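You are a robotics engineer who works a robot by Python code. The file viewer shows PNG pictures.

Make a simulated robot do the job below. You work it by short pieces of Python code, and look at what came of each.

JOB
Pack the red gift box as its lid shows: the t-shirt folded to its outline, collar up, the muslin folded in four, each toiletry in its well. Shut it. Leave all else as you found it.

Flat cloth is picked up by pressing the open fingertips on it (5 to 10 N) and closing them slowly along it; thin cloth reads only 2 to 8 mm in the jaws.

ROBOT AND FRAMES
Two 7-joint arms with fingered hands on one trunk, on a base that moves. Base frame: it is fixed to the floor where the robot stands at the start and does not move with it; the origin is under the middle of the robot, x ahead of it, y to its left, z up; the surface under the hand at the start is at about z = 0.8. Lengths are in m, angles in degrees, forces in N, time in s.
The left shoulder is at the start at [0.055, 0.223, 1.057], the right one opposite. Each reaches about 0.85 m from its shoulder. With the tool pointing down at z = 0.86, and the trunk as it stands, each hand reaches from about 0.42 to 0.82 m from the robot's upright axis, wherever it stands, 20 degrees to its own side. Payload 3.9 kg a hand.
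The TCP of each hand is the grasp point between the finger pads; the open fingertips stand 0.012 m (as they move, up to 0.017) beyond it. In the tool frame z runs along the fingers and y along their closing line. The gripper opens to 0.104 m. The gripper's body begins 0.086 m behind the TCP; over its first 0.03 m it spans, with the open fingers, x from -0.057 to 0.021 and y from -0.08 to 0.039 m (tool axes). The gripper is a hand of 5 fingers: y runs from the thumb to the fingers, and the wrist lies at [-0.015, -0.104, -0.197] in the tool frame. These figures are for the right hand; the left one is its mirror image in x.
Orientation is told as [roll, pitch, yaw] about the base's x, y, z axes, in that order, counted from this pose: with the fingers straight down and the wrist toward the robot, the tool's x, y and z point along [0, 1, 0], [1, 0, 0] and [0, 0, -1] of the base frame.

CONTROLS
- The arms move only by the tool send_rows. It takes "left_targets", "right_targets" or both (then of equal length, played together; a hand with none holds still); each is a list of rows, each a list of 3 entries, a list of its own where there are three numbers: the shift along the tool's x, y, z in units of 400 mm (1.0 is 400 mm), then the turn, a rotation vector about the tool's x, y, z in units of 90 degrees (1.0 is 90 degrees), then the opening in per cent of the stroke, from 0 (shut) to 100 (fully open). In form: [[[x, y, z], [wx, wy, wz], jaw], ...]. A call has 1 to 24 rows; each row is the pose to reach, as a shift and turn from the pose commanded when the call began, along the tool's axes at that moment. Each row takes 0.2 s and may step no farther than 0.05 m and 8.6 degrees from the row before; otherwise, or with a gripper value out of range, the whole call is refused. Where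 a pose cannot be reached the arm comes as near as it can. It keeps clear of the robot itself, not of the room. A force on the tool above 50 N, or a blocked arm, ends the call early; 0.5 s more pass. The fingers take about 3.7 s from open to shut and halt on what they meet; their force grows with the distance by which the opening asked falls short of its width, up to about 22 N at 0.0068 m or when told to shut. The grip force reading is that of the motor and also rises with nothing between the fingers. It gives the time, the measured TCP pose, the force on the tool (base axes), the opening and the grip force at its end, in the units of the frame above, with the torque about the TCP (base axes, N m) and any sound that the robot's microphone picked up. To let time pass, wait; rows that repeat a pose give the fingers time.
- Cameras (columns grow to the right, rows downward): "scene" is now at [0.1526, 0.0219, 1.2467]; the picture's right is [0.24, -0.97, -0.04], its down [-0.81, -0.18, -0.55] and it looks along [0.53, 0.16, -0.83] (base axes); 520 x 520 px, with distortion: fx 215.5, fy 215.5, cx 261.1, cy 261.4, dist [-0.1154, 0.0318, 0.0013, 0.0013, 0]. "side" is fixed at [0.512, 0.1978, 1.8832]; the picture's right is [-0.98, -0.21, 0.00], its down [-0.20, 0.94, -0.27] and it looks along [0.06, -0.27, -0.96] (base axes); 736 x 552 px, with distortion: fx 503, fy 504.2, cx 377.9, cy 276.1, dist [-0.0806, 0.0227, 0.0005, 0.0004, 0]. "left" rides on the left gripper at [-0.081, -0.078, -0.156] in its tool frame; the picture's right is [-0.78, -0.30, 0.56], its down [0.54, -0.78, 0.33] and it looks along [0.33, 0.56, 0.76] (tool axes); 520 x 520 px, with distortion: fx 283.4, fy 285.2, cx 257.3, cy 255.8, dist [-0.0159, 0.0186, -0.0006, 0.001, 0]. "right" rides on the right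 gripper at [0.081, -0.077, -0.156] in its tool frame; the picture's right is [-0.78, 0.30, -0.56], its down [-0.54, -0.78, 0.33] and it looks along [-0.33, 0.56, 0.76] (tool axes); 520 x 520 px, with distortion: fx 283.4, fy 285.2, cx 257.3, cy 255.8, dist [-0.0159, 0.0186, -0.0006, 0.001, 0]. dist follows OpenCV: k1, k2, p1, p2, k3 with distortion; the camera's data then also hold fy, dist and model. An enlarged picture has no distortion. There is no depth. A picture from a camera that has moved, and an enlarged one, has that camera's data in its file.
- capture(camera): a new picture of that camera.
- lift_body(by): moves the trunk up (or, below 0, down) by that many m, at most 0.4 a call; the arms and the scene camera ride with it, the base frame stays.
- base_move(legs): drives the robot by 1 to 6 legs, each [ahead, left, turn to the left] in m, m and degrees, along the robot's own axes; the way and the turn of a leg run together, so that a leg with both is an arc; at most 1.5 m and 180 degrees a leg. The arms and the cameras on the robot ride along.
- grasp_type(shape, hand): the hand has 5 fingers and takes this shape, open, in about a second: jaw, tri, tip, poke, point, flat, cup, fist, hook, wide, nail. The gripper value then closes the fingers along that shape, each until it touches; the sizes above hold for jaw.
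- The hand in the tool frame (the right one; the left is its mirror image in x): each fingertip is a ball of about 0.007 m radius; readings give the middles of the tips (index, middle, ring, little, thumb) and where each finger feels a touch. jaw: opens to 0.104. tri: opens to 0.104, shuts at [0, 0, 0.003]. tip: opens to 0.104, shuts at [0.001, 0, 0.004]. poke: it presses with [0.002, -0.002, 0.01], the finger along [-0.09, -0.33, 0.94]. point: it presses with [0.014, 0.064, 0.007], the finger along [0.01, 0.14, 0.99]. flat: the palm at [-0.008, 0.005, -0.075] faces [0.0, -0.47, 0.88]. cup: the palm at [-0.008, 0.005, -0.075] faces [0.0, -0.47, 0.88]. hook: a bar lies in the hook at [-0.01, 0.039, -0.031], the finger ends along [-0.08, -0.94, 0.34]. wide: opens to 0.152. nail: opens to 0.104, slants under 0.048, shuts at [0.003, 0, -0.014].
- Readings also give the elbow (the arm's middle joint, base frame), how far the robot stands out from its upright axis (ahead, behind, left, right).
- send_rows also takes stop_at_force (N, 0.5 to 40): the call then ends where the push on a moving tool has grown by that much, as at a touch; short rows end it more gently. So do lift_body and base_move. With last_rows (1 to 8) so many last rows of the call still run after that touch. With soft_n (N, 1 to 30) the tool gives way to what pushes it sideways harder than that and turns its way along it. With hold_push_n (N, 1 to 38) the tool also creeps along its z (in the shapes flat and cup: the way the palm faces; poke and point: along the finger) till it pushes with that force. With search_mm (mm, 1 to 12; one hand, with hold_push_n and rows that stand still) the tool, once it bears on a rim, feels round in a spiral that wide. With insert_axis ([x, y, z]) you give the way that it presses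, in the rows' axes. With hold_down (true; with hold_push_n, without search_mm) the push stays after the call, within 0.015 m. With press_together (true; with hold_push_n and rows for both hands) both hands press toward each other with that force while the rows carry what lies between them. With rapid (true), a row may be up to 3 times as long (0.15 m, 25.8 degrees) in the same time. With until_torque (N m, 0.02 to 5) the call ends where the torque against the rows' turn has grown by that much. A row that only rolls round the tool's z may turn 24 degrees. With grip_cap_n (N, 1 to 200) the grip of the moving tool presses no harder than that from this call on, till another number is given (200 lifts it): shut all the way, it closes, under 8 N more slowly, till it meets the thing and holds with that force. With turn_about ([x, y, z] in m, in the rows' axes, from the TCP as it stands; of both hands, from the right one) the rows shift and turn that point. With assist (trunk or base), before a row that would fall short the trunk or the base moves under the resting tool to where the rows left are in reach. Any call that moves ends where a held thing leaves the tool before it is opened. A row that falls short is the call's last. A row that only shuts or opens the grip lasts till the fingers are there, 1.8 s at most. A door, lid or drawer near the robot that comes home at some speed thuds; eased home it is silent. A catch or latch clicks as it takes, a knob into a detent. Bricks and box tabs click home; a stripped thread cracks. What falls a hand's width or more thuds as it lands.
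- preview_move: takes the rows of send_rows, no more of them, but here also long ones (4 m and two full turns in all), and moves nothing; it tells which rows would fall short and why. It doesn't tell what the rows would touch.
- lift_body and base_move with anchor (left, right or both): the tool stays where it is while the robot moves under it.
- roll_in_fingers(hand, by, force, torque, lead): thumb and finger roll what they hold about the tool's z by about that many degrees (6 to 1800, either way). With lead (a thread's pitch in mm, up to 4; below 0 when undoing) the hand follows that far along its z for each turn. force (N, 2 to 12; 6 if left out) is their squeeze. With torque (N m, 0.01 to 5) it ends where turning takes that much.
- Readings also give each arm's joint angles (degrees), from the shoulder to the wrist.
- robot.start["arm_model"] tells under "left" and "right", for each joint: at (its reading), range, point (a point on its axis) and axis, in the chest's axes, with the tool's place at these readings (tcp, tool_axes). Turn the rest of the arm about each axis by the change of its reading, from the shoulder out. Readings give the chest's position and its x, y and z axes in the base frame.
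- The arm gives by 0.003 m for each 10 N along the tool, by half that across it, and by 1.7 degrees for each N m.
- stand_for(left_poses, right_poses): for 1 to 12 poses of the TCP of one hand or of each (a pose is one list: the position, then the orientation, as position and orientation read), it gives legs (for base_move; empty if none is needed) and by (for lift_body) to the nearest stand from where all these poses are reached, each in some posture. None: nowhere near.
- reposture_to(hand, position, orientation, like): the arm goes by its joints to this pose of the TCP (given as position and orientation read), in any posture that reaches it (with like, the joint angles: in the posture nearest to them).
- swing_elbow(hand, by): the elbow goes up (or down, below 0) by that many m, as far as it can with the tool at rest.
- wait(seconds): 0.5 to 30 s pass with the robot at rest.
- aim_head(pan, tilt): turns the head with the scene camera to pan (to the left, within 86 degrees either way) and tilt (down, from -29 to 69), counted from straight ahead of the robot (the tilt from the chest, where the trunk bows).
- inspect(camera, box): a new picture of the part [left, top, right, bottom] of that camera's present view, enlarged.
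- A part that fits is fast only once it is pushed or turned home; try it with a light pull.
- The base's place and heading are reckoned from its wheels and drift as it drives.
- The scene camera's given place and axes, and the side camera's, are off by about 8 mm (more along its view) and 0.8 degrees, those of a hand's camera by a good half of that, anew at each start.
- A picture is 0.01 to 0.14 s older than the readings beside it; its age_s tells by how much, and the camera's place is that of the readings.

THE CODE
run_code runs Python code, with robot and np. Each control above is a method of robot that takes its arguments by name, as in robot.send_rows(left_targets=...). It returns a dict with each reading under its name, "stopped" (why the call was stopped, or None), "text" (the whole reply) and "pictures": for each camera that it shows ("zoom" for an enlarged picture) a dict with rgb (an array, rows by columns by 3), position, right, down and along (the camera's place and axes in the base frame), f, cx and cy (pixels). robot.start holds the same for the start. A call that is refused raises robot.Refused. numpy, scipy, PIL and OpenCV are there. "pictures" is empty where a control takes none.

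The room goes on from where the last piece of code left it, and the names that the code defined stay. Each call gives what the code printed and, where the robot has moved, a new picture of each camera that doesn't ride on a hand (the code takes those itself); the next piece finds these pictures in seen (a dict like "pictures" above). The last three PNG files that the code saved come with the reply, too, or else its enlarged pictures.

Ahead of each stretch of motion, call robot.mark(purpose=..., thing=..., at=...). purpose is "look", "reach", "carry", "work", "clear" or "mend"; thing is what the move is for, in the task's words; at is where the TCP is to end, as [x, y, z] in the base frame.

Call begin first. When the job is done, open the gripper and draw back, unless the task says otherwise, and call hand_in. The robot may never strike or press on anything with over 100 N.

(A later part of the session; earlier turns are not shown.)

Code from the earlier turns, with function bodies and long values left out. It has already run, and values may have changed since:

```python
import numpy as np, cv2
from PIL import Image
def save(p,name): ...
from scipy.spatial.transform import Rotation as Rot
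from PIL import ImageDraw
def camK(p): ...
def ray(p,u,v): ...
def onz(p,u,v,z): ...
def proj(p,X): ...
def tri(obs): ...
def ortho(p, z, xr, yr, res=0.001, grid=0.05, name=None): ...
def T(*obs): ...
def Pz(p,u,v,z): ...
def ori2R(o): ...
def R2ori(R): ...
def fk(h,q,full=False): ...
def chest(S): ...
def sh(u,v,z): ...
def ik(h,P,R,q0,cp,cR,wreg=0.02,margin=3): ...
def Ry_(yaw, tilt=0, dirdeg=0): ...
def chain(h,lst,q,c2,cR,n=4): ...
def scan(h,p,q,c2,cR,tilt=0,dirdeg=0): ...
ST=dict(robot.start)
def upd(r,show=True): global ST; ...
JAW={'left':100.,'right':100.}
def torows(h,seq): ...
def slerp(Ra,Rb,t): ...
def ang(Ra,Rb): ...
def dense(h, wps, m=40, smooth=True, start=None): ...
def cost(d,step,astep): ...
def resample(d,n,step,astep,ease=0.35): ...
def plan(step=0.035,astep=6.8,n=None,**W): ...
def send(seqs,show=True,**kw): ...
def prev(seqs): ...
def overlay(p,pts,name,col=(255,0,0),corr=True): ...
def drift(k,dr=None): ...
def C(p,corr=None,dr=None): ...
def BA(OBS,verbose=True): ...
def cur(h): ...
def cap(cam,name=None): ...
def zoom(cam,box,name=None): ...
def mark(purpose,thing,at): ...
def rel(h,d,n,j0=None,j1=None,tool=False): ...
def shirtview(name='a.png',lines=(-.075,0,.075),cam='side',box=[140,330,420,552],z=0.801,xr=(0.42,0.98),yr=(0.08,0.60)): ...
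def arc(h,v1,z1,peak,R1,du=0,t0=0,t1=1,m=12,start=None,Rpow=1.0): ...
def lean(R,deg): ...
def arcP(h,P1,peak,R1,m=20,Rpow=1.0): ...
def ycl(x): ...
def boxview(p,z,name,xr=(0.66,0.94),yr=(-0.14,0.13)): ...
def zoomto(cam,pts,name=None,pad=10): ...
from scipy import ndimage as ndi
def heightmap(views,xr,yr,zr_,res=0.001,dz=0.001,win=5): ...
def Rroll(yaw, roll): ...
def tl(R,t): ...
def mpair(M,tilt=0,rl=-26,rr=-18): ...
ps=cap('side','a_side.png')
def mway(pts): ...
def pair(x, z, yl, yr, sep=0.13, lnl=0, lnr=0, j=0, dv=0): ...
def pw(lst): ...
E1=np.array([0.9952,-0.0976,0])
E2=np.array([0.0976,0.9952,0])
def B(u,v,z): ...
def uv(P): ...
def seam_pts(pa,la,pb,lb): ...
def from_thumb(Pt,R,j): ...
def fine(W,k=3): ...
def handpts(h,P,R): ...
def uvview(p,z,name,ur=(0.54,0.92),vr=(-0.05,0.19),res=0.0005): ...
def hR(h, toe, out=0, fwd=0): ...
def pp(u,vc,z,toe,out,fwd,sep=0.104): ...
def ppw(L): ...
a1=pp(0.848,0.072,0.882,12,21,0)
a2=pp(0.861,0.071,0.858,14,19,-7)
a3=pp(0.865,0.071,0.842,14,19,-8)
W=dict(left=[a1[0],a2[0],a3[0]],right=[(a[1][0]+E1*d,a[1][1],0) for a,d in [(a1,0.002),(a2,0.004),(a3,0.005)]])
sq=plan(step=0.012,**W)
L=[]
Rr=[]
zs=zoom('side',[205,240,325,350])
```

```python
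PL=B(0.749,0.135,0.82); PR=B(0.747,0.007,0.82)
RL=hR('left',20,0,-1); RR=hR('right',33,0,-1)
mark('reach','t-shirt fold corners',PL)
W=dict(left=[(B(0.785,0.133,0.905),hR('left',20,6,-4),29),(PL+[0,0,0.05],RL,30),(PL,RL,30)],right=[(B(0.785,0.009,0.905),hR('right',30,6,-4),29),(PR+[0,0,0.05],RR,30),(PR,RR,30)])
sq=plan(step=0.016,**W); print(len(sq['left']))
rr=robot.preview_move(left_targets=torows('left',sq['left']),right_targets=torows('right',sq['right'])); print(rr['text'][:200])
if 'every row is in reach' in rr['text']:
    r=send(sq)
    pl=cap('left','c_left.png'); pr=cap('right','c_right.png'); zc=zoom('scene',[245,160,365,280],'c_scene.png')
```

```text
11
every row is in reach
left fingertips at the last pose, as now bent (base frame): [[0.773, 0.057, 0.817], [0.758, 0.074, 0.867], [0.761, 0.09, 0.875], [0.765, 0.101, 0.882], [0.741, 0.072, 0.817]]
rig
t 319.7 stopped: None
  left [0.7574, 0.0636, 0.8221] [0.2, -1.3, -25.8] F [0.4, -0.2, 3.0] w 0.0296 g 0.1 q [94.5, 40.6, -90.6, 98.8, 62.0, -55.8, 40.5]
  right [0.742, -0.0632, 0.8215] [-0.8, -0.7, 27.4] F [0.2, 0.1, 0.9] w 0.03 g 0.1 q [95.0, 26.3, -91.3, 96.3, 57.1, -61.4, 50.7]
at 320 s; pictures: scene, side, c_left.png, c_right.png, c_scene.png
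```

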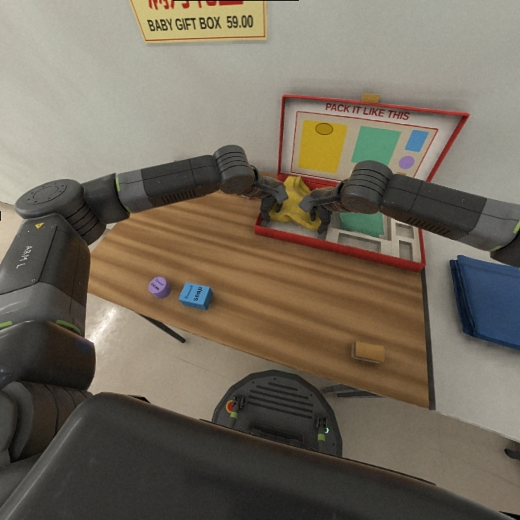

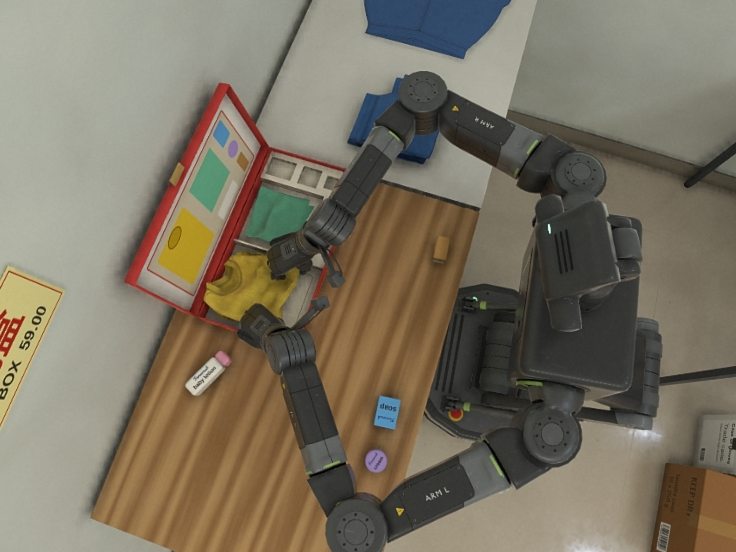

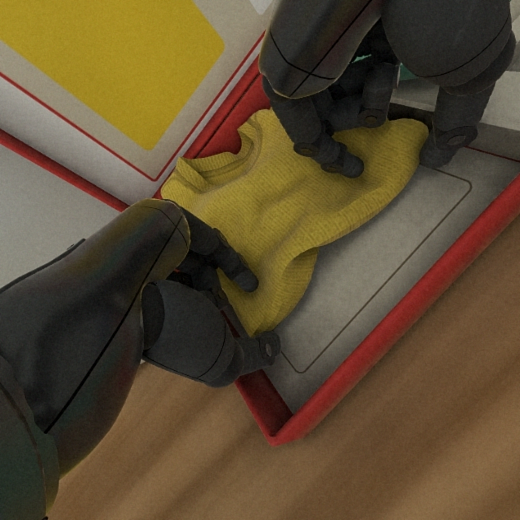

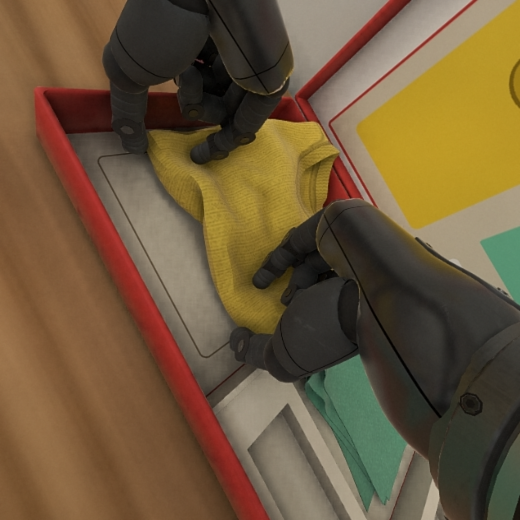

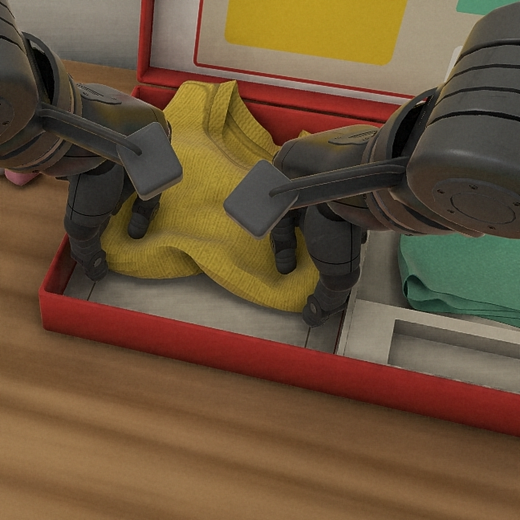

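```python
mark('work','t-shirt fold corners',B(0.718,0.122,0.826))
RL=hR('left',20,0,-6); RR=hR('right',33,0,-6)
js=[30,28,25,22,19,16,13,10,7,4,1,0]
sq={'left':[(PL+[0,0,-0.001],RL,j) for j in js],'right':[(PR+[0,0,-0.002],RR,j) for j in js]}
r=send(sq,hold_push_n=4); print(r['left_fingertips'],r['right_fingertips'])
pl=cap('left','c_left.png'); pr=cap('right','c_right.png'); zc=zoom('scene',[245,160,365,280],'c_scene.png')
```

```text
t 324.8 stopped: None
  left [0.7568, 0.0645, 0.8206] [2.1, -5.5, -25.6] F [1.2, -0.8, 4.6] w 0.0082 g 21.5 q [93.0, 42.2, -90.6, 102.5, 54.1, -54.3, 45.1]
  right [0.7416, -0.0622, 0.8172] [-3.2, -5.1, 27.8] F [-0.9, 1.8, 4.3] w 0.0101 g 22.5 q [93.6, 27.1, -92.0, 99.8, 48.8, -60.9, 54.9]
[[-0.0011, 0.0104, 0.0036], [0.0079, -0.0017, -0.0585], [0.0251, -0.0041, -0.0652], [0.0375, -0.005, -0.0711], [-0.0014, -0.0074, 0.0021]] [[0.0009, 0.0106, 0.0027], [-0.0088, -0.0029, -0.0587], [-0.0251, -0.0042, -0.0651], [-0.0377, -0.0062, -0.0707], [0.0008, -0.0085, 0.0007]]
at 325 s; pictures: scene, side, c_left.png, c_right.png, c_scene.png
```

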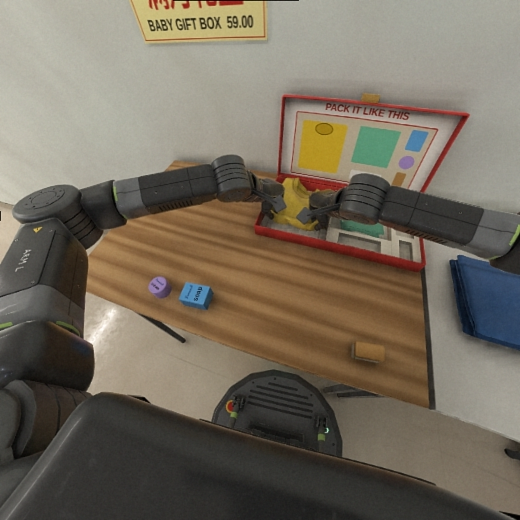

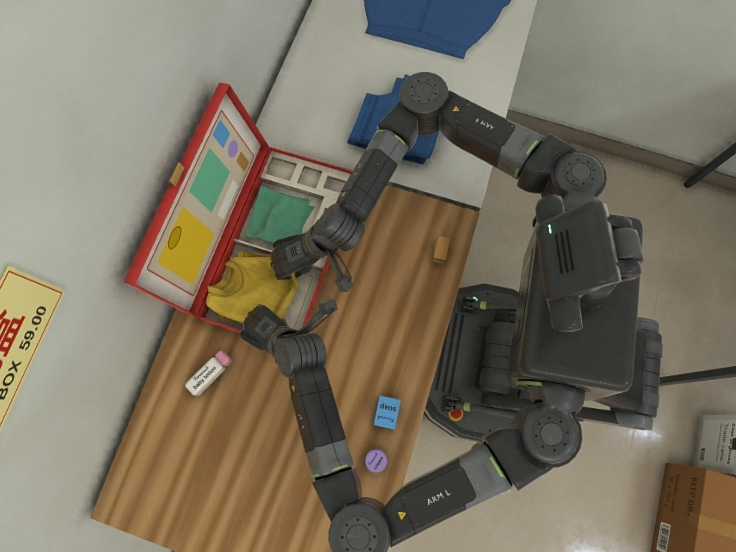

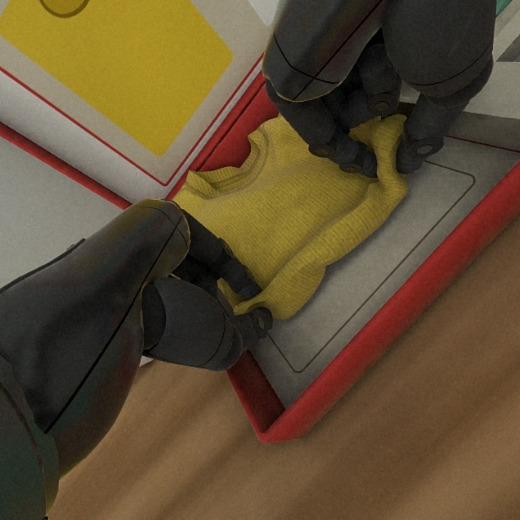

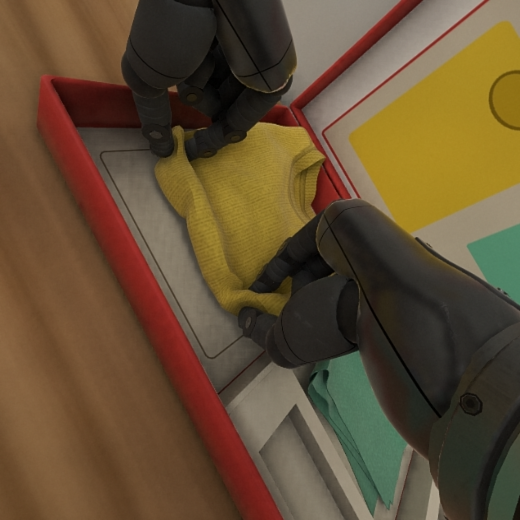

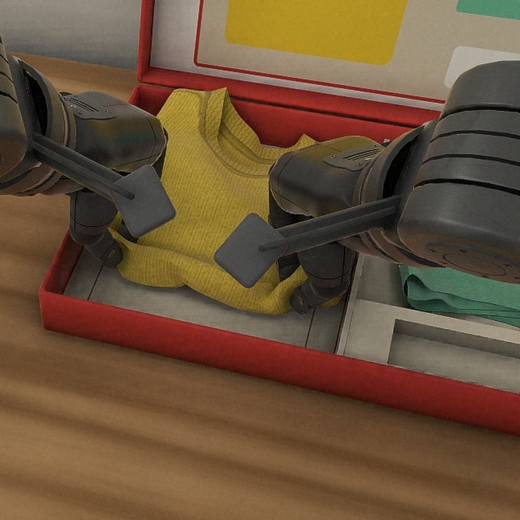

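```python
W=dict(left=[(B(0.747,0.134,0.826),hR('left',24,0,-3),0),(B(0.736,0.128,0.828),hR('left',31,0,3),0),(B(0.725,0.121,0.826),hR('left',36,2,8),0)],
       right=[(B(0.745,0.010,0.824),hR('right',36,0,-3),0),(B(0.734,0.020,0.827),hR('right',40,0,3),0),(B(0.723,0.029,0.825),hR('right',43,2,8),0)])
sq=fine(W,2)
r=send(sq)
pl=cap('left','c_left.png'); zc=zoom('scene',[245,160,365,280],'c_scene.png'); zs=zoom('side',[205,240,325,350]); uvview(zs,0.82,'o1.png',ur=(0.67,0.93),vr=(-0.05,0.19),res=0.0004)
```

```text
t 326.6 stopped: None
  left [0.7312, 0.0527, 0.8243] [-6.1, 5.3, -41.5] F [0.7, 0.3, 0.9] w 0.0082 g 21.7 q [94.5, 39.8, -88.3, 93.1, 84.6, -56.8, 14.5]
  right [0.7211, -0.039, 0.8232] [6.9, 4.5, 37.4] F [0.0, -0.5, -0.1] w 0.009 g 23.0 q [93.9, 24.8, -88.1, 91.3, 73.1, -58.6, 35.1]
at 327 s; pictures: scene, side, c_left.png, c_scene.png, o1.png
```

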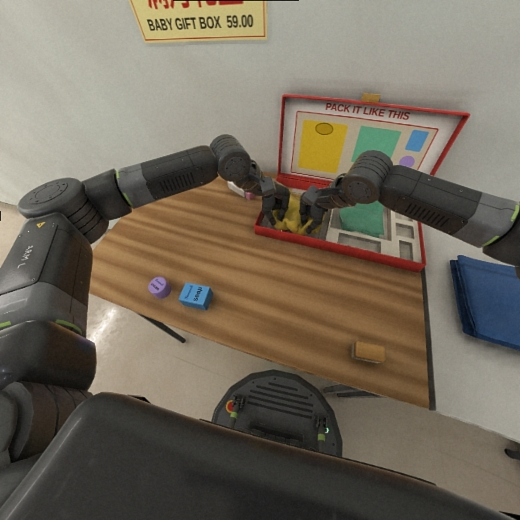

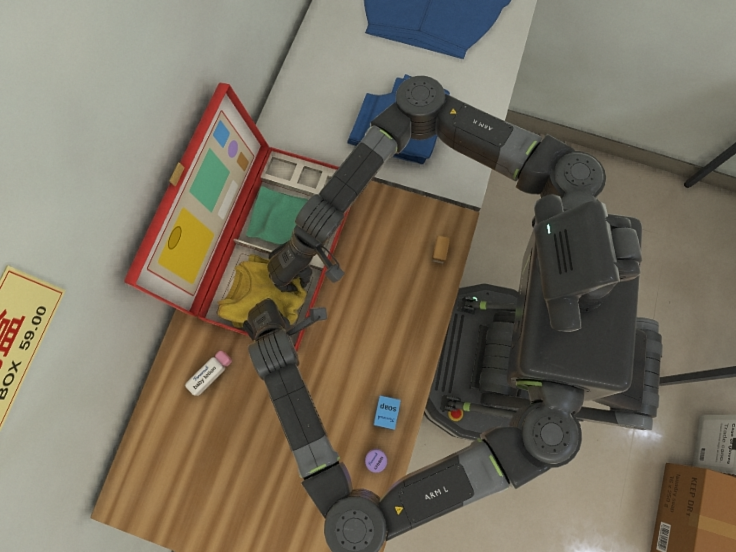

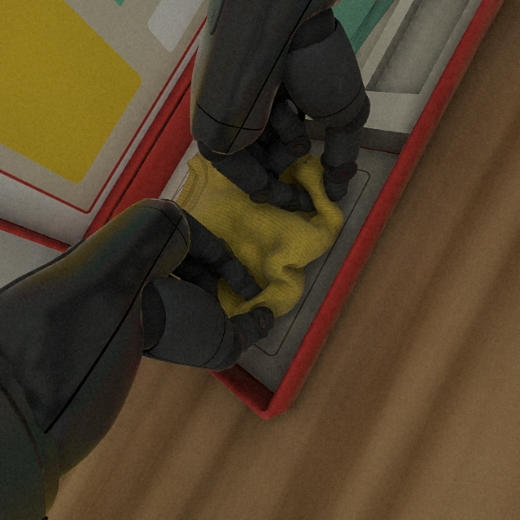

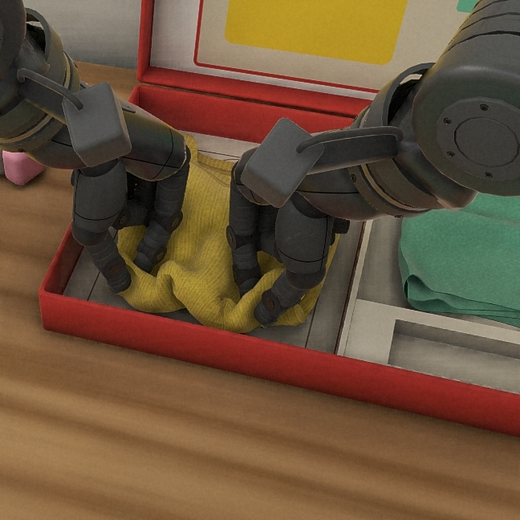

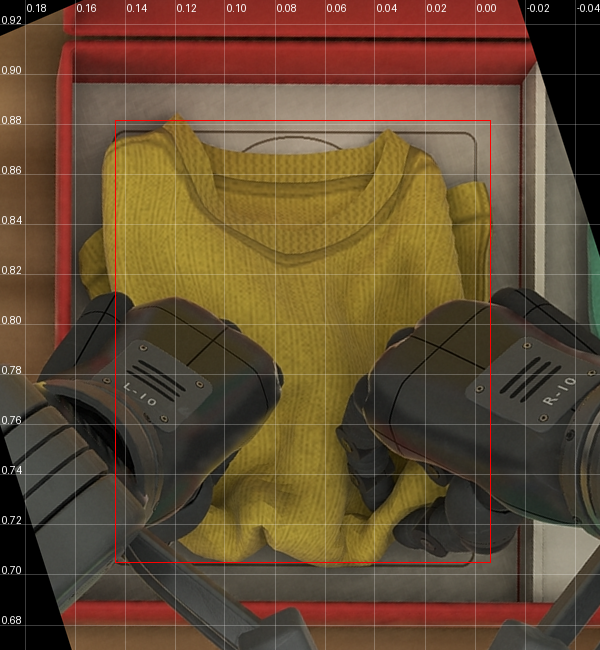

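```python
mark('clear','t-shirt',B(0.74,0.20,0.92))
Pl,Rl=cur('left'); Pr,Rr_=cur('right')
L=[];Rr=[]
for dz,j,dv in [(0,10,0),(0.002,16,0),(0.006,20,0.001),(0.016,22,0.001),(0.032,22,0.003),(0.05,22,0.012),(0.068,24,0.03),(0.082,26,0.055),(0.09,28,0.085)]:
    L.append((Pl+[0.001,0,dz]+E2*dv,Rl,j)); Rr.append((Pr+[0.001,0,dz]-E2*dv,Rr_,j))
r=send(dict(left=L,right=Rr))
zl=zoom('left',[220,60,520,360],'c_left.png'); zc=zoom('scene',[245,160,365,280],'c_scene.png'); zs=zoom('side',[205,240,325,350]); uvview(zs,0.82,'o1.png',ur=(0.67,0.93),vr=(-0.05,0.19),res=0.0004)
```

```text
t 329.4 stopped: None
  left [0.7412, 0.1382, 0.9133] [-6.2, 5.3, -41.5] F [0.5, -0.1, -0.5] w 0.0281 g 0.1 q [101.7, 48.1, -83.2, 88.9, 97.2, -67.0, 1.1]
  right [0.714, -0.1241, 0.913] [7.1, 4.4, 37.4] F [-0.3, -0.1, -0.3] w 0.0277 g 0.0 q [100.8, 37.7, -82.1, 97.5, 85.1, -66.2, 26.4]
at 329 s; pictures: scene, side, c_left.png, c_scene.png, o1.png
```

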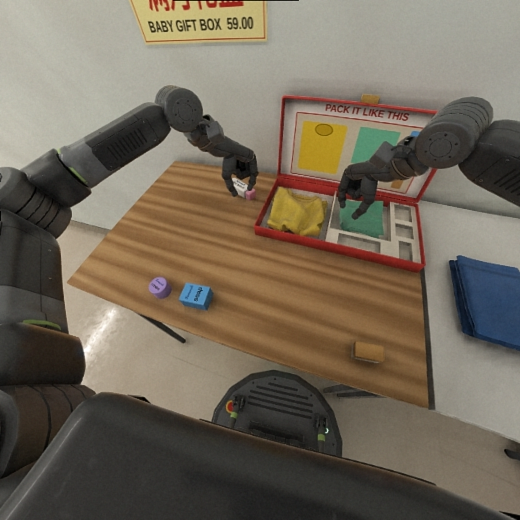

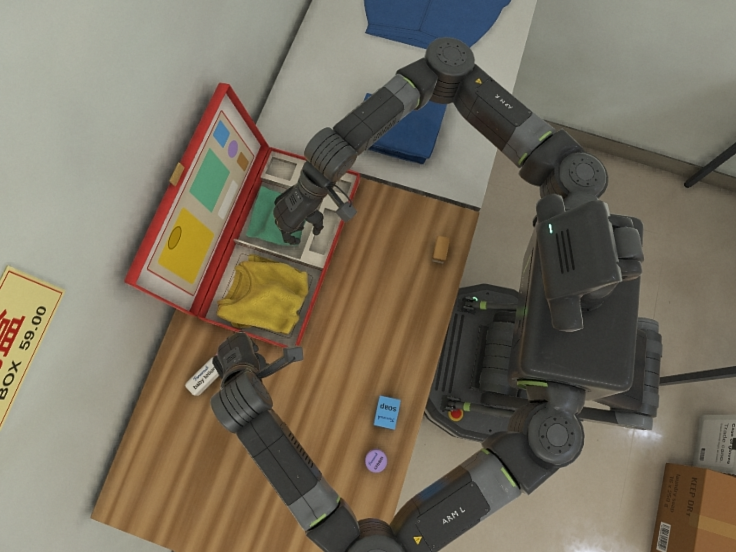

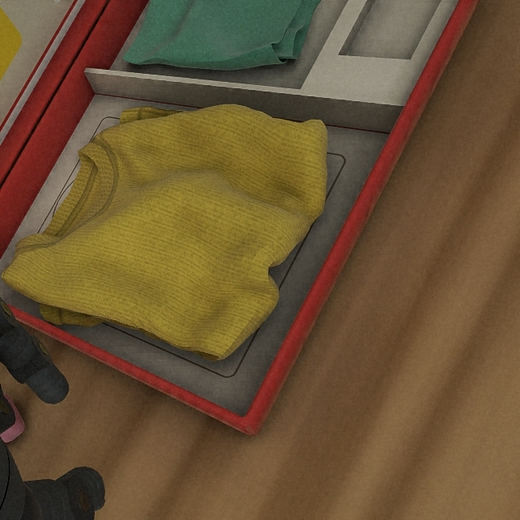

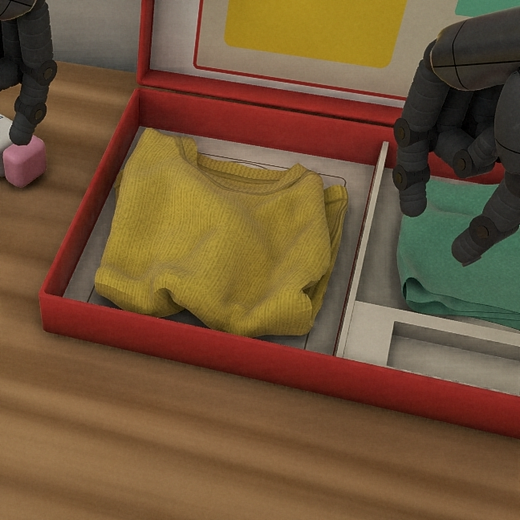

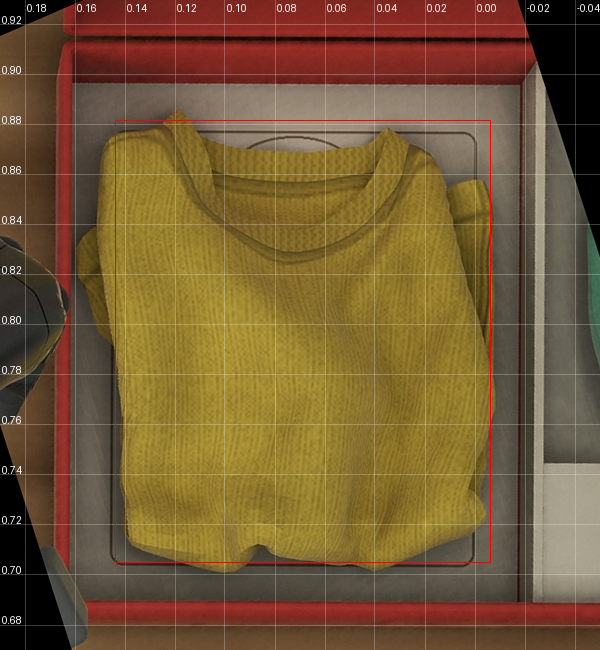

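```python
a=zoom('left',[60,330,300,520],'e1.png'); b=zoom('side',[420,225,465,272],'e2.png'); c=zoom('scene',[345,330,392,372],'e3.png')
```

```text
at 329 s; pictures: e1.png, e2.png, e3.png
```

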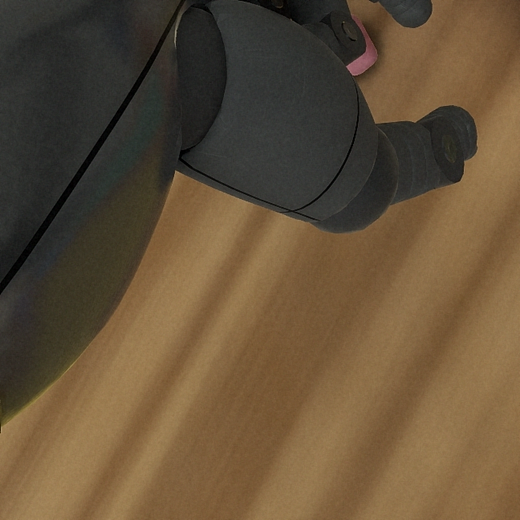

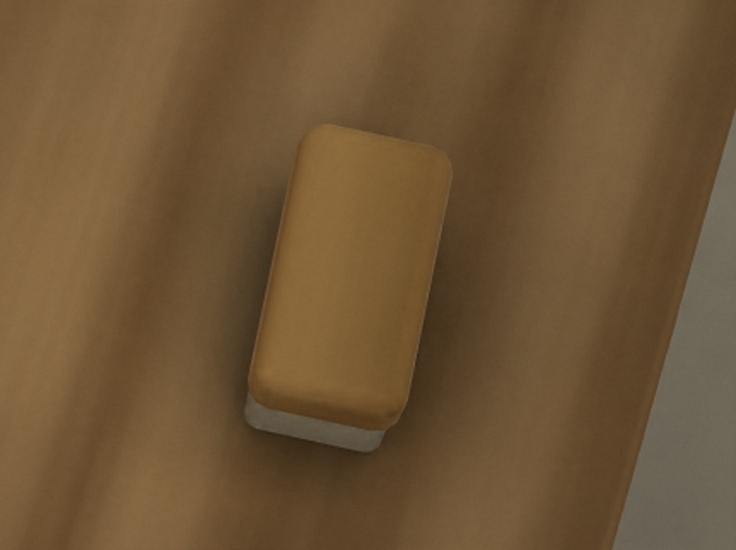

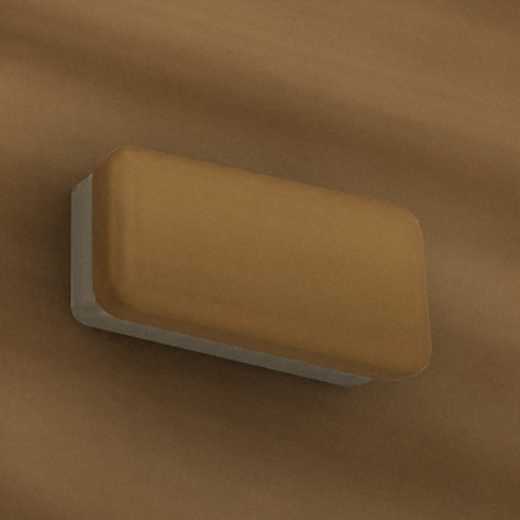

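```python
from scipy.optimize import least_squares
from scipy.spatial import ConvexHull
_sph=np.array([[np.cos(t)*np.cos(p_),np.cos(t)*np.sin(p_),np.sin(t)] for t in np.linspace(-np.pi/2,np.pi/2,9) for p_ in np.linspace(0,2*np.pi,24,endpoint=False)])
def rbox(c,R,dims,r):
    h=np.array(dims)/2-r; cs=np.array([[i,j,k] for i in(-1,1) for j in(-1,1) for k in(-1,1)])*h
    return (cs[:,None,:]+r*_sph[None]).reshape(-1,3)@R.T+np.array(c)
def cyl(c,R,D,H,r):
    pts=[]
    for s in(-1,1):
        for t in np.linspace(0,np.pi/2,5):
            rad=D/2-r+r*np.cos(t); z=s*(H/2-r+r*np.sin(t)); an=np.linspace(0,2*np.pi,48,endpoint=False)
            pts.append(np.c_[rad*np.cos(an),rad*np.sin(an),np.full(48,z)])
    return np.vstack(pts)@R.T+np.array(c)
def Rz_(d): return Rot.from_rotvec([0,0,np.radians(d)]).as_matrix()
def silres(P,obs):
    out=[]
    for p,pts in obs:
        cp=C(p); q=proj(cp,P); eq=ConvexHull(q).equations; pts=np.array(pts,float)
        d=(pts@eq[:,:2].T+eq[:,2]).max(1); out.append(d*np.linalg.norm(P.mean(0)-cp['position'])/p['f']*1000)
    return np.concatenate(out)
def drawsil(p,P,name,pts=None):
    q=proj(C(p),P); v=q[ConvexHull(q).vertices]; I=Image.fromarray(p['rgb']); D=ImageDraw.Draw(I); D.line([tuple(x) for x in v]+[tuple(v[0])],fill=(255,0,0))
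    I.save(name)
obs=[(b,[(297,160),(275,270),(252,378),(335,124),(385,135),(435,146),(451,180),(428,295),(405,405),(265,405),(320,418),(385,430),(305,133),(447,155)]),(c,[(135,147),(270,176),(400,204),(424,230),(428,295),(431,355),(125,318),(250,350),(385,381),(93,175),(93,230),(94,285),(110,150),(420,376)])]
f=lambda x:rbox((x[0],x[1],(x[5]+x[6])/2),Rz_(x[2]),(x[3],x[4],x[6]-x[5]),x[7])
s=least_squares(lambda x:silres(f(x),obs),[0.434,-0.19,90,0.056,0.03,0.815,0.83,0.004],x_scale=[.001,.001,1,.001,.001,.001,.001,.001],diff_step=1e-4)
print(np.round(s.x,4),np.round(s.fun,1)); BR=s.x
a=zoom('side',[355,385,415,480],'e1.png'); c2=zoom('scene',[142,268,217,318],'e2.png')
```

```text
[ 0.4348 -0.1923 89.0963  0.0557  0.0295  0.8101  0.8265  0.0035] [-0.1 -0.3 -0.2 -0.5 -0.6 -0.6 -0.1 -0.1 -0.1  0.1  0.3  0.2 -0.1 -1.1 -0.1  0.2  0.4  0.8  0.5  0.2 -0.2  0.3  0.1 -0.1 -0.1 -0.4  0.2  0.6]
at 329 s; pictures: e1.png, e2.png
```

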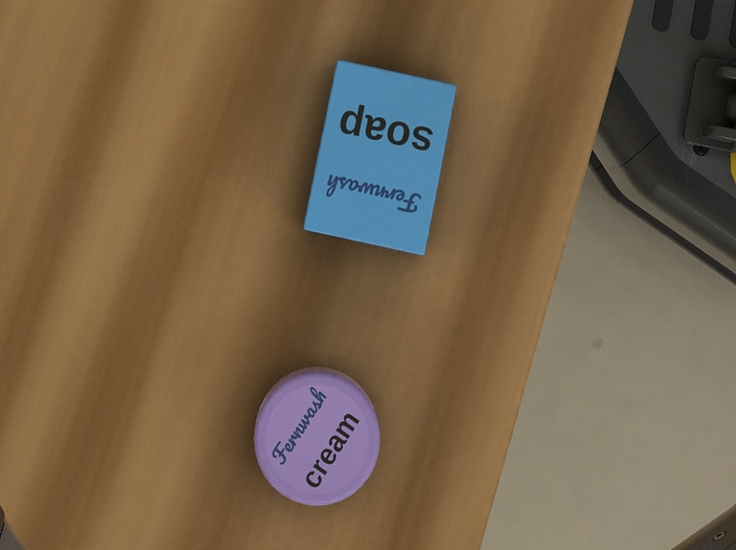

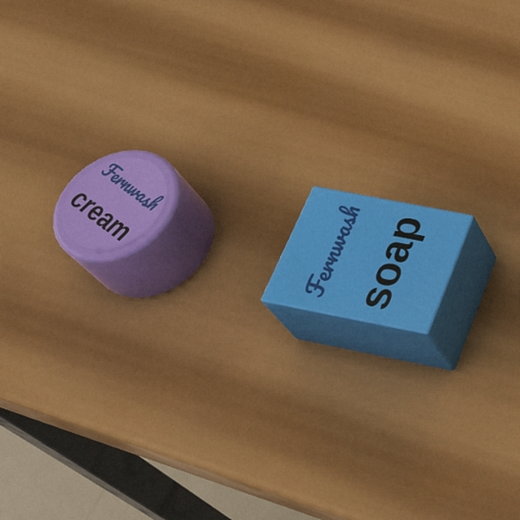

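```python
def mask(p,kind):
    h=cv2.cvtColor(cv2.GaussianBlur(p['rgb'],(0,0),1.0),cv2.COLOR_RGB2HSV).astype(int); R_,G_,B_=[cv2.GaussianBlur(p['rgb'],(0,0),1.0)[:,:,i].astype(int) for i in range(3)]
    if kind=='soap': m=(B_>R_+8)&(G_>R_+4)
    if kind=='cream': m=(B_>G_+4)&(R_>G_+2)
    m=ndi.binary_opening(m,iterations=2); l,n=ndi.label(m); k=np.argmax(np.bincount(l.ravel())[1:])+1
    return ndi.binary_fill_holes(l==k)
def hullpts(m,n=60):
    cs,_=cv2.findContours(m.astype(np.uint8),cv2.RETR_EXTERNAL,cv2.CHAIN_APPROX_NONE); c_=max(cs,key=len)[:,0].astype(float)
    return c_[np.linspace(0,len(c_)-1,n).astype(int)]
obs=[(p,hullpts(mask(p,'soap'))) for p in (a,c2)]
f=lambda x:rbox((x[0],x[1],(x[5]+x[6])/2),Rz_(x[2]),(x[3],x[4],x[6]-x[5]),0.001)
s=least_squares(lambda x:silres(f(x),obs),[0.482,0.183,90,0.06,0.043,0.797,0.831],x_scale=[.001,.001,1,.001,.001,.001,.001],diff_step=1e-4,loss='soft_l1'); SO=s.x; print(np.round(s.x,4),s.fun.std())
obs=[(p,hullpts(mask(p,'cream'))) for p in (a,c2)]
f=lambda x:cyl((x[0],x[1],(x[3]+x[4])/2),np.eye(3),x[2],x[4]-x[3],0.003)
s=least_squares(lambda x:silres(f(x),obs),[0.484,0.281,0.043,0.797,0.831],x_scale=0.001,diff_step=1e-4,loss='soft_l1'); CR=s.x; print(np.round(s.x,4),s.fun.std())
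print(ST['chest position'],ST['right_joint angles'],ST['left_joint angles'])
```

```text
[ 0.4813  0.1833 90.1727  0.0602  0.0442  0.7953  0.8292] 0.5784717580852646
[0.4833 0.2814 0.0436 0.7942 0.8286] 0.7017006941885207
[0.1899, -0.051, 1.0638] [100.8, 37.7, -82.1, 97.5, 85.1, -66.2, 26.4] [101.7, 48.1, -83.2, 88.9, 97.2, -67.0, 1.1]
at 329 s; pictures: none, as the robot has not moved
```

```python
def pv(h,L):
    r=robot.preview_move(**{h+'_targets':torows(h,[(np.array(p,float),R,50) for p,R in L])}); t=r['text'].split('\n'); print(h,' | '.join(x for x in t if 'fingertips' not in x)[:700]); print()
print('brush yaw180'); pv('right',[((0.6,-0.2,0.92),Ry_(100)),((0.435,-0.192,0.88),Ry_(179)),((0.435,-0.192,0.823),Ry_(179)),((0.5,-0.22,0.9),Ry_(150)),((0.70,-0.295,0.9),Ry_(84.4)),((0.70,-0.295,0.83),Ry_(84.4))])
print('brush yaw90'); pv('right',[((0.6,-0.2,0.92),Ry_(60)),((0.435,-0.192,0.88),Ry_(89)),((0.435,-0.192,0.823),Ry_(89))])
print('soap yaw0'); pv('right',[((0.6,0.0,0.92),Ry_(20)),((0.481,0.183,0.88),Ry_(0)),((0.481,0.183,0.826),Ry_(0))])
print('soap yaw180'); pv('right',[((0.6,0.0,0.92),Ry_(100)),((0.481,0.183,0.88),Ry_(179)),((0.481,0.183,0.826),Ry_(179))])
print('soap yaw180 roll'); pv('right',[((0.6,0.0,0.92),Ry_(100)),((0.481,0.183,0.88),Rroll(179,-18)),((0.481,0.183,0.826),Rroll(179,-18)),((0.65,0.0,0.92),Rroll(130,-18)),((0.839,-0.308,0.89),Rroll(84.4,-18)),((0.839,-0.308,0.835),Rroll(84.4,-18))])
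print('cream'); pv('right',[((0.6,0.0,0.92),Ry_(70)),((0.483,0.281,0.88),Ry_(100)),((0.483,0.281,0.826),Ry_(100))])
print('cream left'); pv('left',[((0.6,0.25,0.92),Ry_(-60)),((0.483,0.281,0.88),Rroll(-90,0)),((0.483,0.281,0.826),Rroll(-90,0)),((0.6,0.0,0.92),Ry_(-80)),((0.767,-0.301,0.88),Ry_(-60)),((0.767,-0.301,0.835),Ry_(-60))])
```

```text
brush yaw180
right every row is in reach

brush yaw90
right right hand would fall short: row 2, 3 (row 2: joint 4 at its end (1 is at the shoulder); short by 0.021 m and 3.0 degrees; the last pose is in reach with the trunk moved by 0.05 m; with assist the robot looks for a place from which the rows are in reach)

soap yaw0
right right hand would fall short: row 2, 3 (row 2: the arm would meet the robot's body; short by 0.028 m and 3.0 degrees; no clear posture reaches the last pose from here; it does with the base 0.0 m ahead and 0.1 to the left; it does with the tool turned by [11.0, 11.0, 0.0] degrees about the base axes; with assist the robot looks for a place from which the rows are in reach)

soap yaw180
right right hand would fall short: row 2, 3 (row 2: joint 2 at its end (1 is at the shoulder); short by 0.021 m and 7.0 degrees; no clear posture reaches the last pose from here; it does with the base 0.071 m ahead and 0.071 to the left; it does with the tool turned by [15.0, 0.0, 0.0] degrees about the base axes; with assist the robot looks for a place from which the rows are in reach)

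soap yaw180 roll
right every row is in reach

cream
right right hand would fall short: row 2, 3 (row 2: joint 2 at its end (1 is at the shoulder); short by 0.007 m and 1.0 degrees; no clear posture reaches the last pose from here; it does with the base 0.071 m ahead and 0.071 to the left; it does with the tool turned by [9.0, 12.0, 0.0] degrees about the base axes; with assist the robot looks for a place from which the rows are in reach)

cream left
left left hand would fall short: row 5, 6 (row 5: the arm would meet the other arm; short by 0.122 m and 7.0 degrees; the last pose is in reach with the trunk moved by -0.15 m; with assist the robot looks for a place from which the rows are in reach)
at 329 s; pictures: scene, side
```

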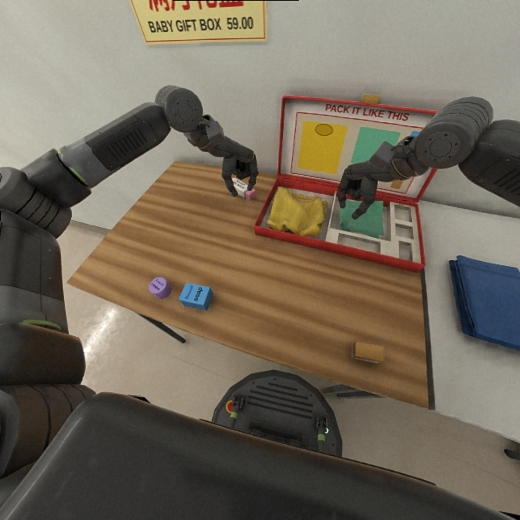

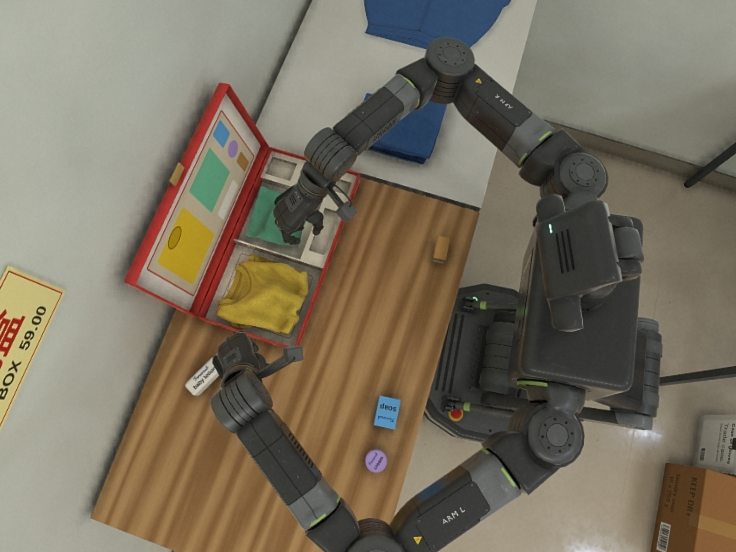

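```python
mark('reach','lotion',(0.872,0.186,0.826))
r=robot.grasp_type(shape='tri',hand='left'); upd(r,False); JAW['left']=100
r=robot.grasp_type(shape='tri',hand='right'); upd(r); JAW['right']=100
print(r['left_fingertips'],r['right_fingertips'])
a=zoom('side',[175,340,245,405],'e1.png'); Image.fromarray(ps['rgb'][340:405,175:245]).resize((700,650),Image.BICUBIC).save('e2.png')
```

```text
t 331.3 stopped: None
  left [0.7412, 0.1377, 0.9131] [-6.1, 5.4, -41.5] F [0.4, -0.3, -0.4] w 0.0948 g 0.1 q [101.7, 48.1, -83.2, 89.0, 97.1, -67.1, 1.2]
  right [0.714, -0.124, 0.9129] [7.0, 4.5, 37.4] F [-0.2, -0.2, -0.2] w 0.0944 g 0.0 q [100.8, 37.7, -82.1, 97.5, 85.1, -66.3, 26.4]
[[-0.0086, 0.059, 0.0028], [0.0086, 0.0591, 0.0038], [0.025, -0.0061, -0.0568], [0.0353, -0.0075, -0.0614], [0.0009, -0.0589, 0.0011]] [[0.0081, 0.0575, 0.0032], [-0.0093, 0.052, 0.0047], [-0.0248, -0.0068, -0.0561], [-0.0361, -0.008, -0.0616], [-0.0008, -0.0595, 0.0015]]
at 332 s; pictures: scene, side, e1.png, e2.png
```

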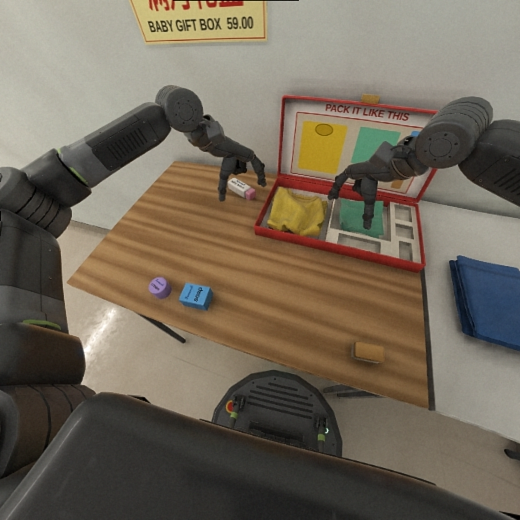

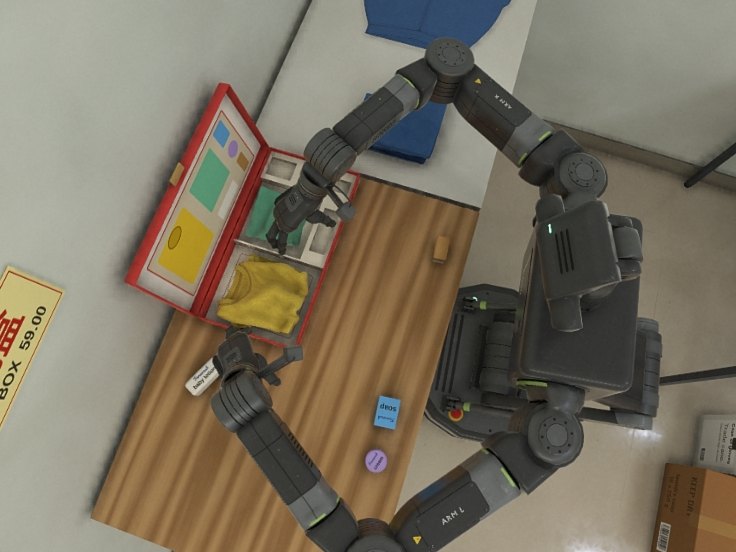

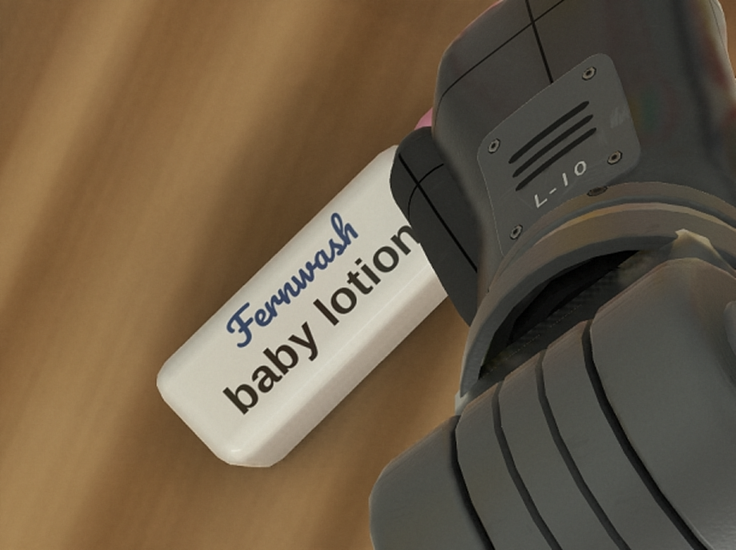

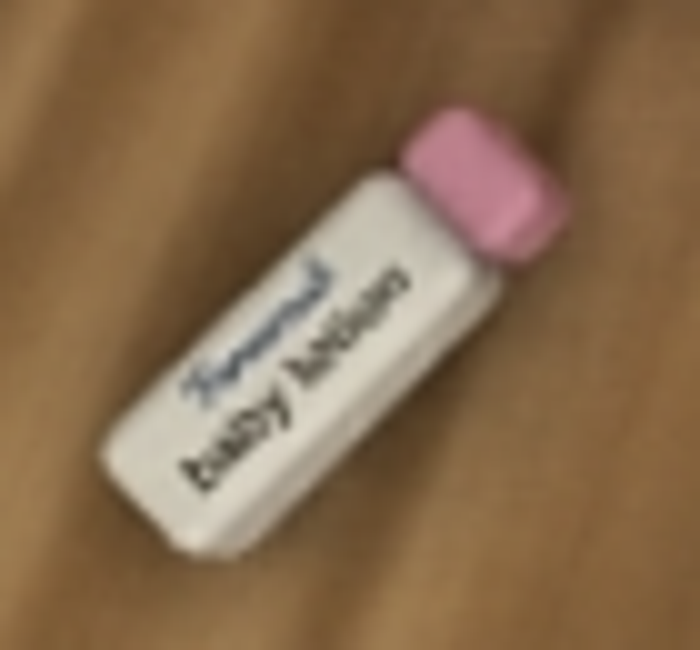

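```python
c2=zoom('scene',[220,168,264,208],'e3.png'); zl=zoom('left',[100,230,330,460],'c_left.png')
```

```text
at 334 s; pictures: e3.png, c_left.png
```

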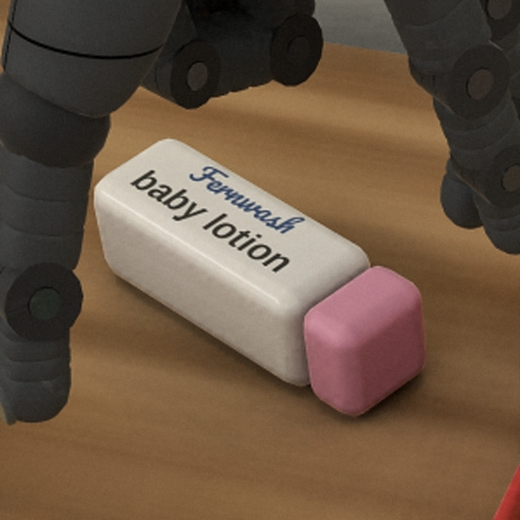

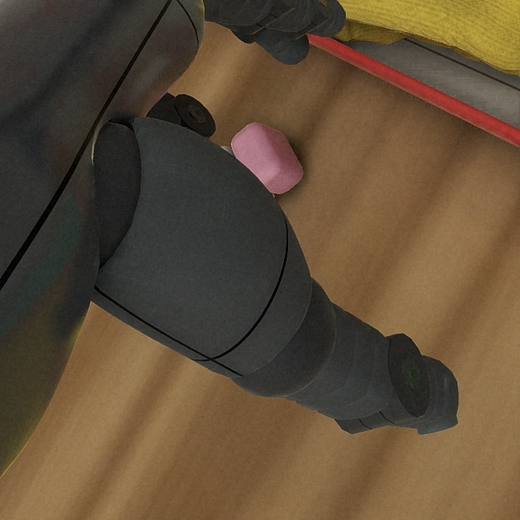

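```python
cv=lambda L:[((u+0.5)/10-0.5+175,(v+0.5)/10-0.5+340) for u,v in L]
ob=[(a,[(162,368),(270,263),(380,153),(159,388),(190,426),(222,460),(255,467),(278,459),(360,380),(443,298)]),(c2,[(97,184),(130,160),(160,141),(182,144),(270,197),(360,251),(95,205),(104,255),(115,273),(200,327),(287,383)]),(ps,cv([(385,170),(503,283),(440,352)]))]
oc=[(c2,[(380,266),(418,288),(423,320),(426,360),(395,388),(358,415),(315,393),(307,360),(305,320),(340,288)]),(zl,[(234,138),(252,124),(282,133),(303,170),(291,187),(272,192),(293,151)]),(ps,cv([(402,155),(430,122),(460,106),(520,152),(568,205),(545,245),(515,263)]))]
def lot(c,R,x):
    Lb,Wb,Hb,Lc,Wc,rb=x
    # origin: middle of whole bottle; x axis from cap to base
    L=Lb+Lc
    return rbox(np.array(c)+R@[Lc/2,0,0],R,(Lb,Wb,Hb),rb),rbox(np.array(c)+R@[-Lb/2,0,0],R,(Lc,Wc,Wc*Hb/Wb),0.005)
def res(x):
    A,B_=lot((x[0],x[1],x[2]),Rz_(x[3]),x[4:]); return np.r_[silres(A,ob),silres(B_,oc)]
s=least_squares(res,[0.872,0.186,0.813,58,0.085,0.033,0.033,0.02,0.03,0.005],x_scale=[.001,.001,.001,1]+[.001]*6,diff_step=1e-4); LO=s.x; print(np.round(LO,4),np.round(s.fun,1))
```

```text
[ 0.8688  0.184   0.8108 59.4952  0.0843  0.0318  0.0308  0.02    0.0307  0.0045] [ 0.6  0.1  0.2 -1.  -0.4 -0.2 -0.4 -0.8 -0.1  0.2  0.4  0.6  0.5  0.2 -0.4 -0.9  0.5  1.   0.1  0.3  0.9  1.  -1.3 -1.  -0.3 -0.3 -0.5 -0.5 -1.1 -0.3  0.7  1.   0.3 -0.1 -0.4 -0.1  1.1  1.1  0.5
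 -0.8  1.1  0.1  0.6  0.6 -0.9 -0.8 -0.2 -0.9]
at 334 s; pictures: none, as the robot has not moved
```

```python
ax=np.array([np.cos(np.radians(59.5)),np.sin(np.radians(59.5)),0])
GL=np.array([0.869,0.184,0.8245])+ax*0.001; RGL=Ry_(-30.5)
GB=np.array([0.4348,-0.1923,0.822]); RGB=Ry_(179.1)
W=dict(left=[(GL+[-0.03,0,0.085],RGL,70),(GL+[0,0,0.045],RGL,56)],
       right=[(np.array([0.60,-0.18,0.915]),Ry_(95),80),(np.array([0.47,-0.19,0.895]),Ry_(160),60),(GB+[0,0,0.045],RGB,52)])
sq=plan(step=0.035,astep=7.2,**W); print(len(sq['left']))
rr=robot.preview_move(left_targets=torows('left',sq['left']),right_targets=torows('right',sq['right'])); print(rr['text'][:400])
cp=np.array(ST['chest position']); cR=np.array(ST['chest axes']).T
q=chain('right',[(p,R) for p,R,j in W['right']]+[(GB,RGB)],np.array(ST['right_joint angles']),cp,cR)
```

```text
20
every row is in reach
left fingertips at the last pose, as now bent (base frame): [[0.913, 0.15, 0.866], [0.923, 0.165, 0.865], [0.874, 0.213, 0.925], [0.879, 0.223, 0.931], [0.817, 0.217, 0.868]]
right fingertips at the last pose, as now bent (base frame): [[0.374, -0.197, 0.864], [0.374, -0.179, 0.863], [0.44, -0.164, 0.923], [0.441, -0.152, 0.929], [0.492, -0.19, 0.865]]
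   right [ 0.6  -0.18  0.92] [ 0.  0. 95.] [ 92.  51. -71. 109. 113. -75. -38.] 0.0 0.0 elbow [ 0.45 -0.52  1.04]
   right [ 0.47 -0.19  0.9 ] [  0.   0. 160.] [ 88.  44. -70. 120. 126. -99. -78.] 0.0 0.0 elbow [ 0.47 -0.49  1.02]
   right [ 0.43 -0.19  0.87] [  0.   0. 179.] [  85.   40.  -73.  125.  124. -103.  -87.] 0.0 0.0 elbow [ 0.49 -0.47  1.  ]
   right [ 0.43 -0.19  0.82] [  0.   0. 179.] [  80.   41.  -77.  125.  116. -101.  -91.] 0.0 0.0 elbow [ 0.48 -0.47  0.98]
at 336 s; pictures: scene, side
```

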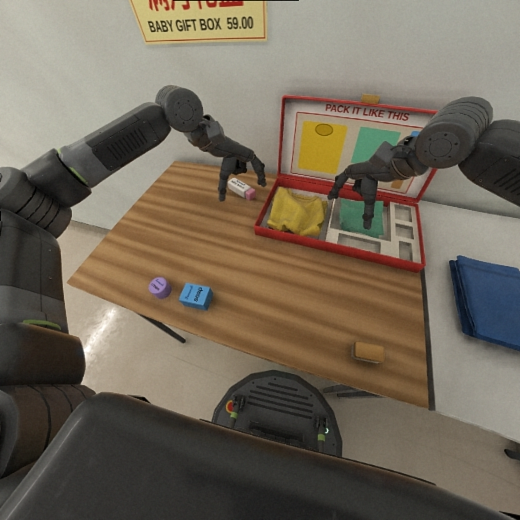

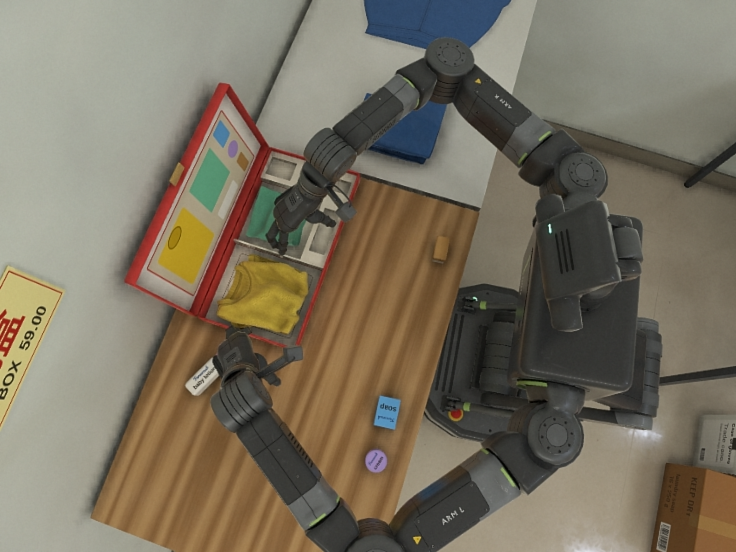

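```python
r=send(sq)
pl=cap('left'); pr=cap('right')
A,B_=lot(LO[:3],Rz_(LO[3]),LO[4:]); zl=zoom('left',[170,230,390,450]); drawsil(zl,np.vstack([A,B_]),'c_left.png')
fb=lambda x:rbox((x[0],x[1],(x[5]+x[6])/2),Rz_(x[2]),(x[3],x[4],x[6]-x[5]),x[7])
zr=zoom('right',[140,240,320,420]); drawsil(zr,fb(BR),'c_right.png')
```

```text
t 342.3 stopped: None
  left [0.8674, 0.1871, 0.8691] [-0.3, 0.4, -30.8] F [0.0, 0.0, -0.3] w 0.0581 g 0.0 q [97.2, 37.3, -83.6, 61.0, 91.6, -57.4, -8.8]
  right [0.4329, -0.1897, 0.8676] [-0.1, -0.1, 179.1] F [0.0, -0.1, -0.3] w 0.0546 g 0.0 q [86.8, 40.1, -74.5, 125.9, 124.5, -101.9, -86.8]
at 342 s; pictures: scene, side, c_left.png, c_right.png
```

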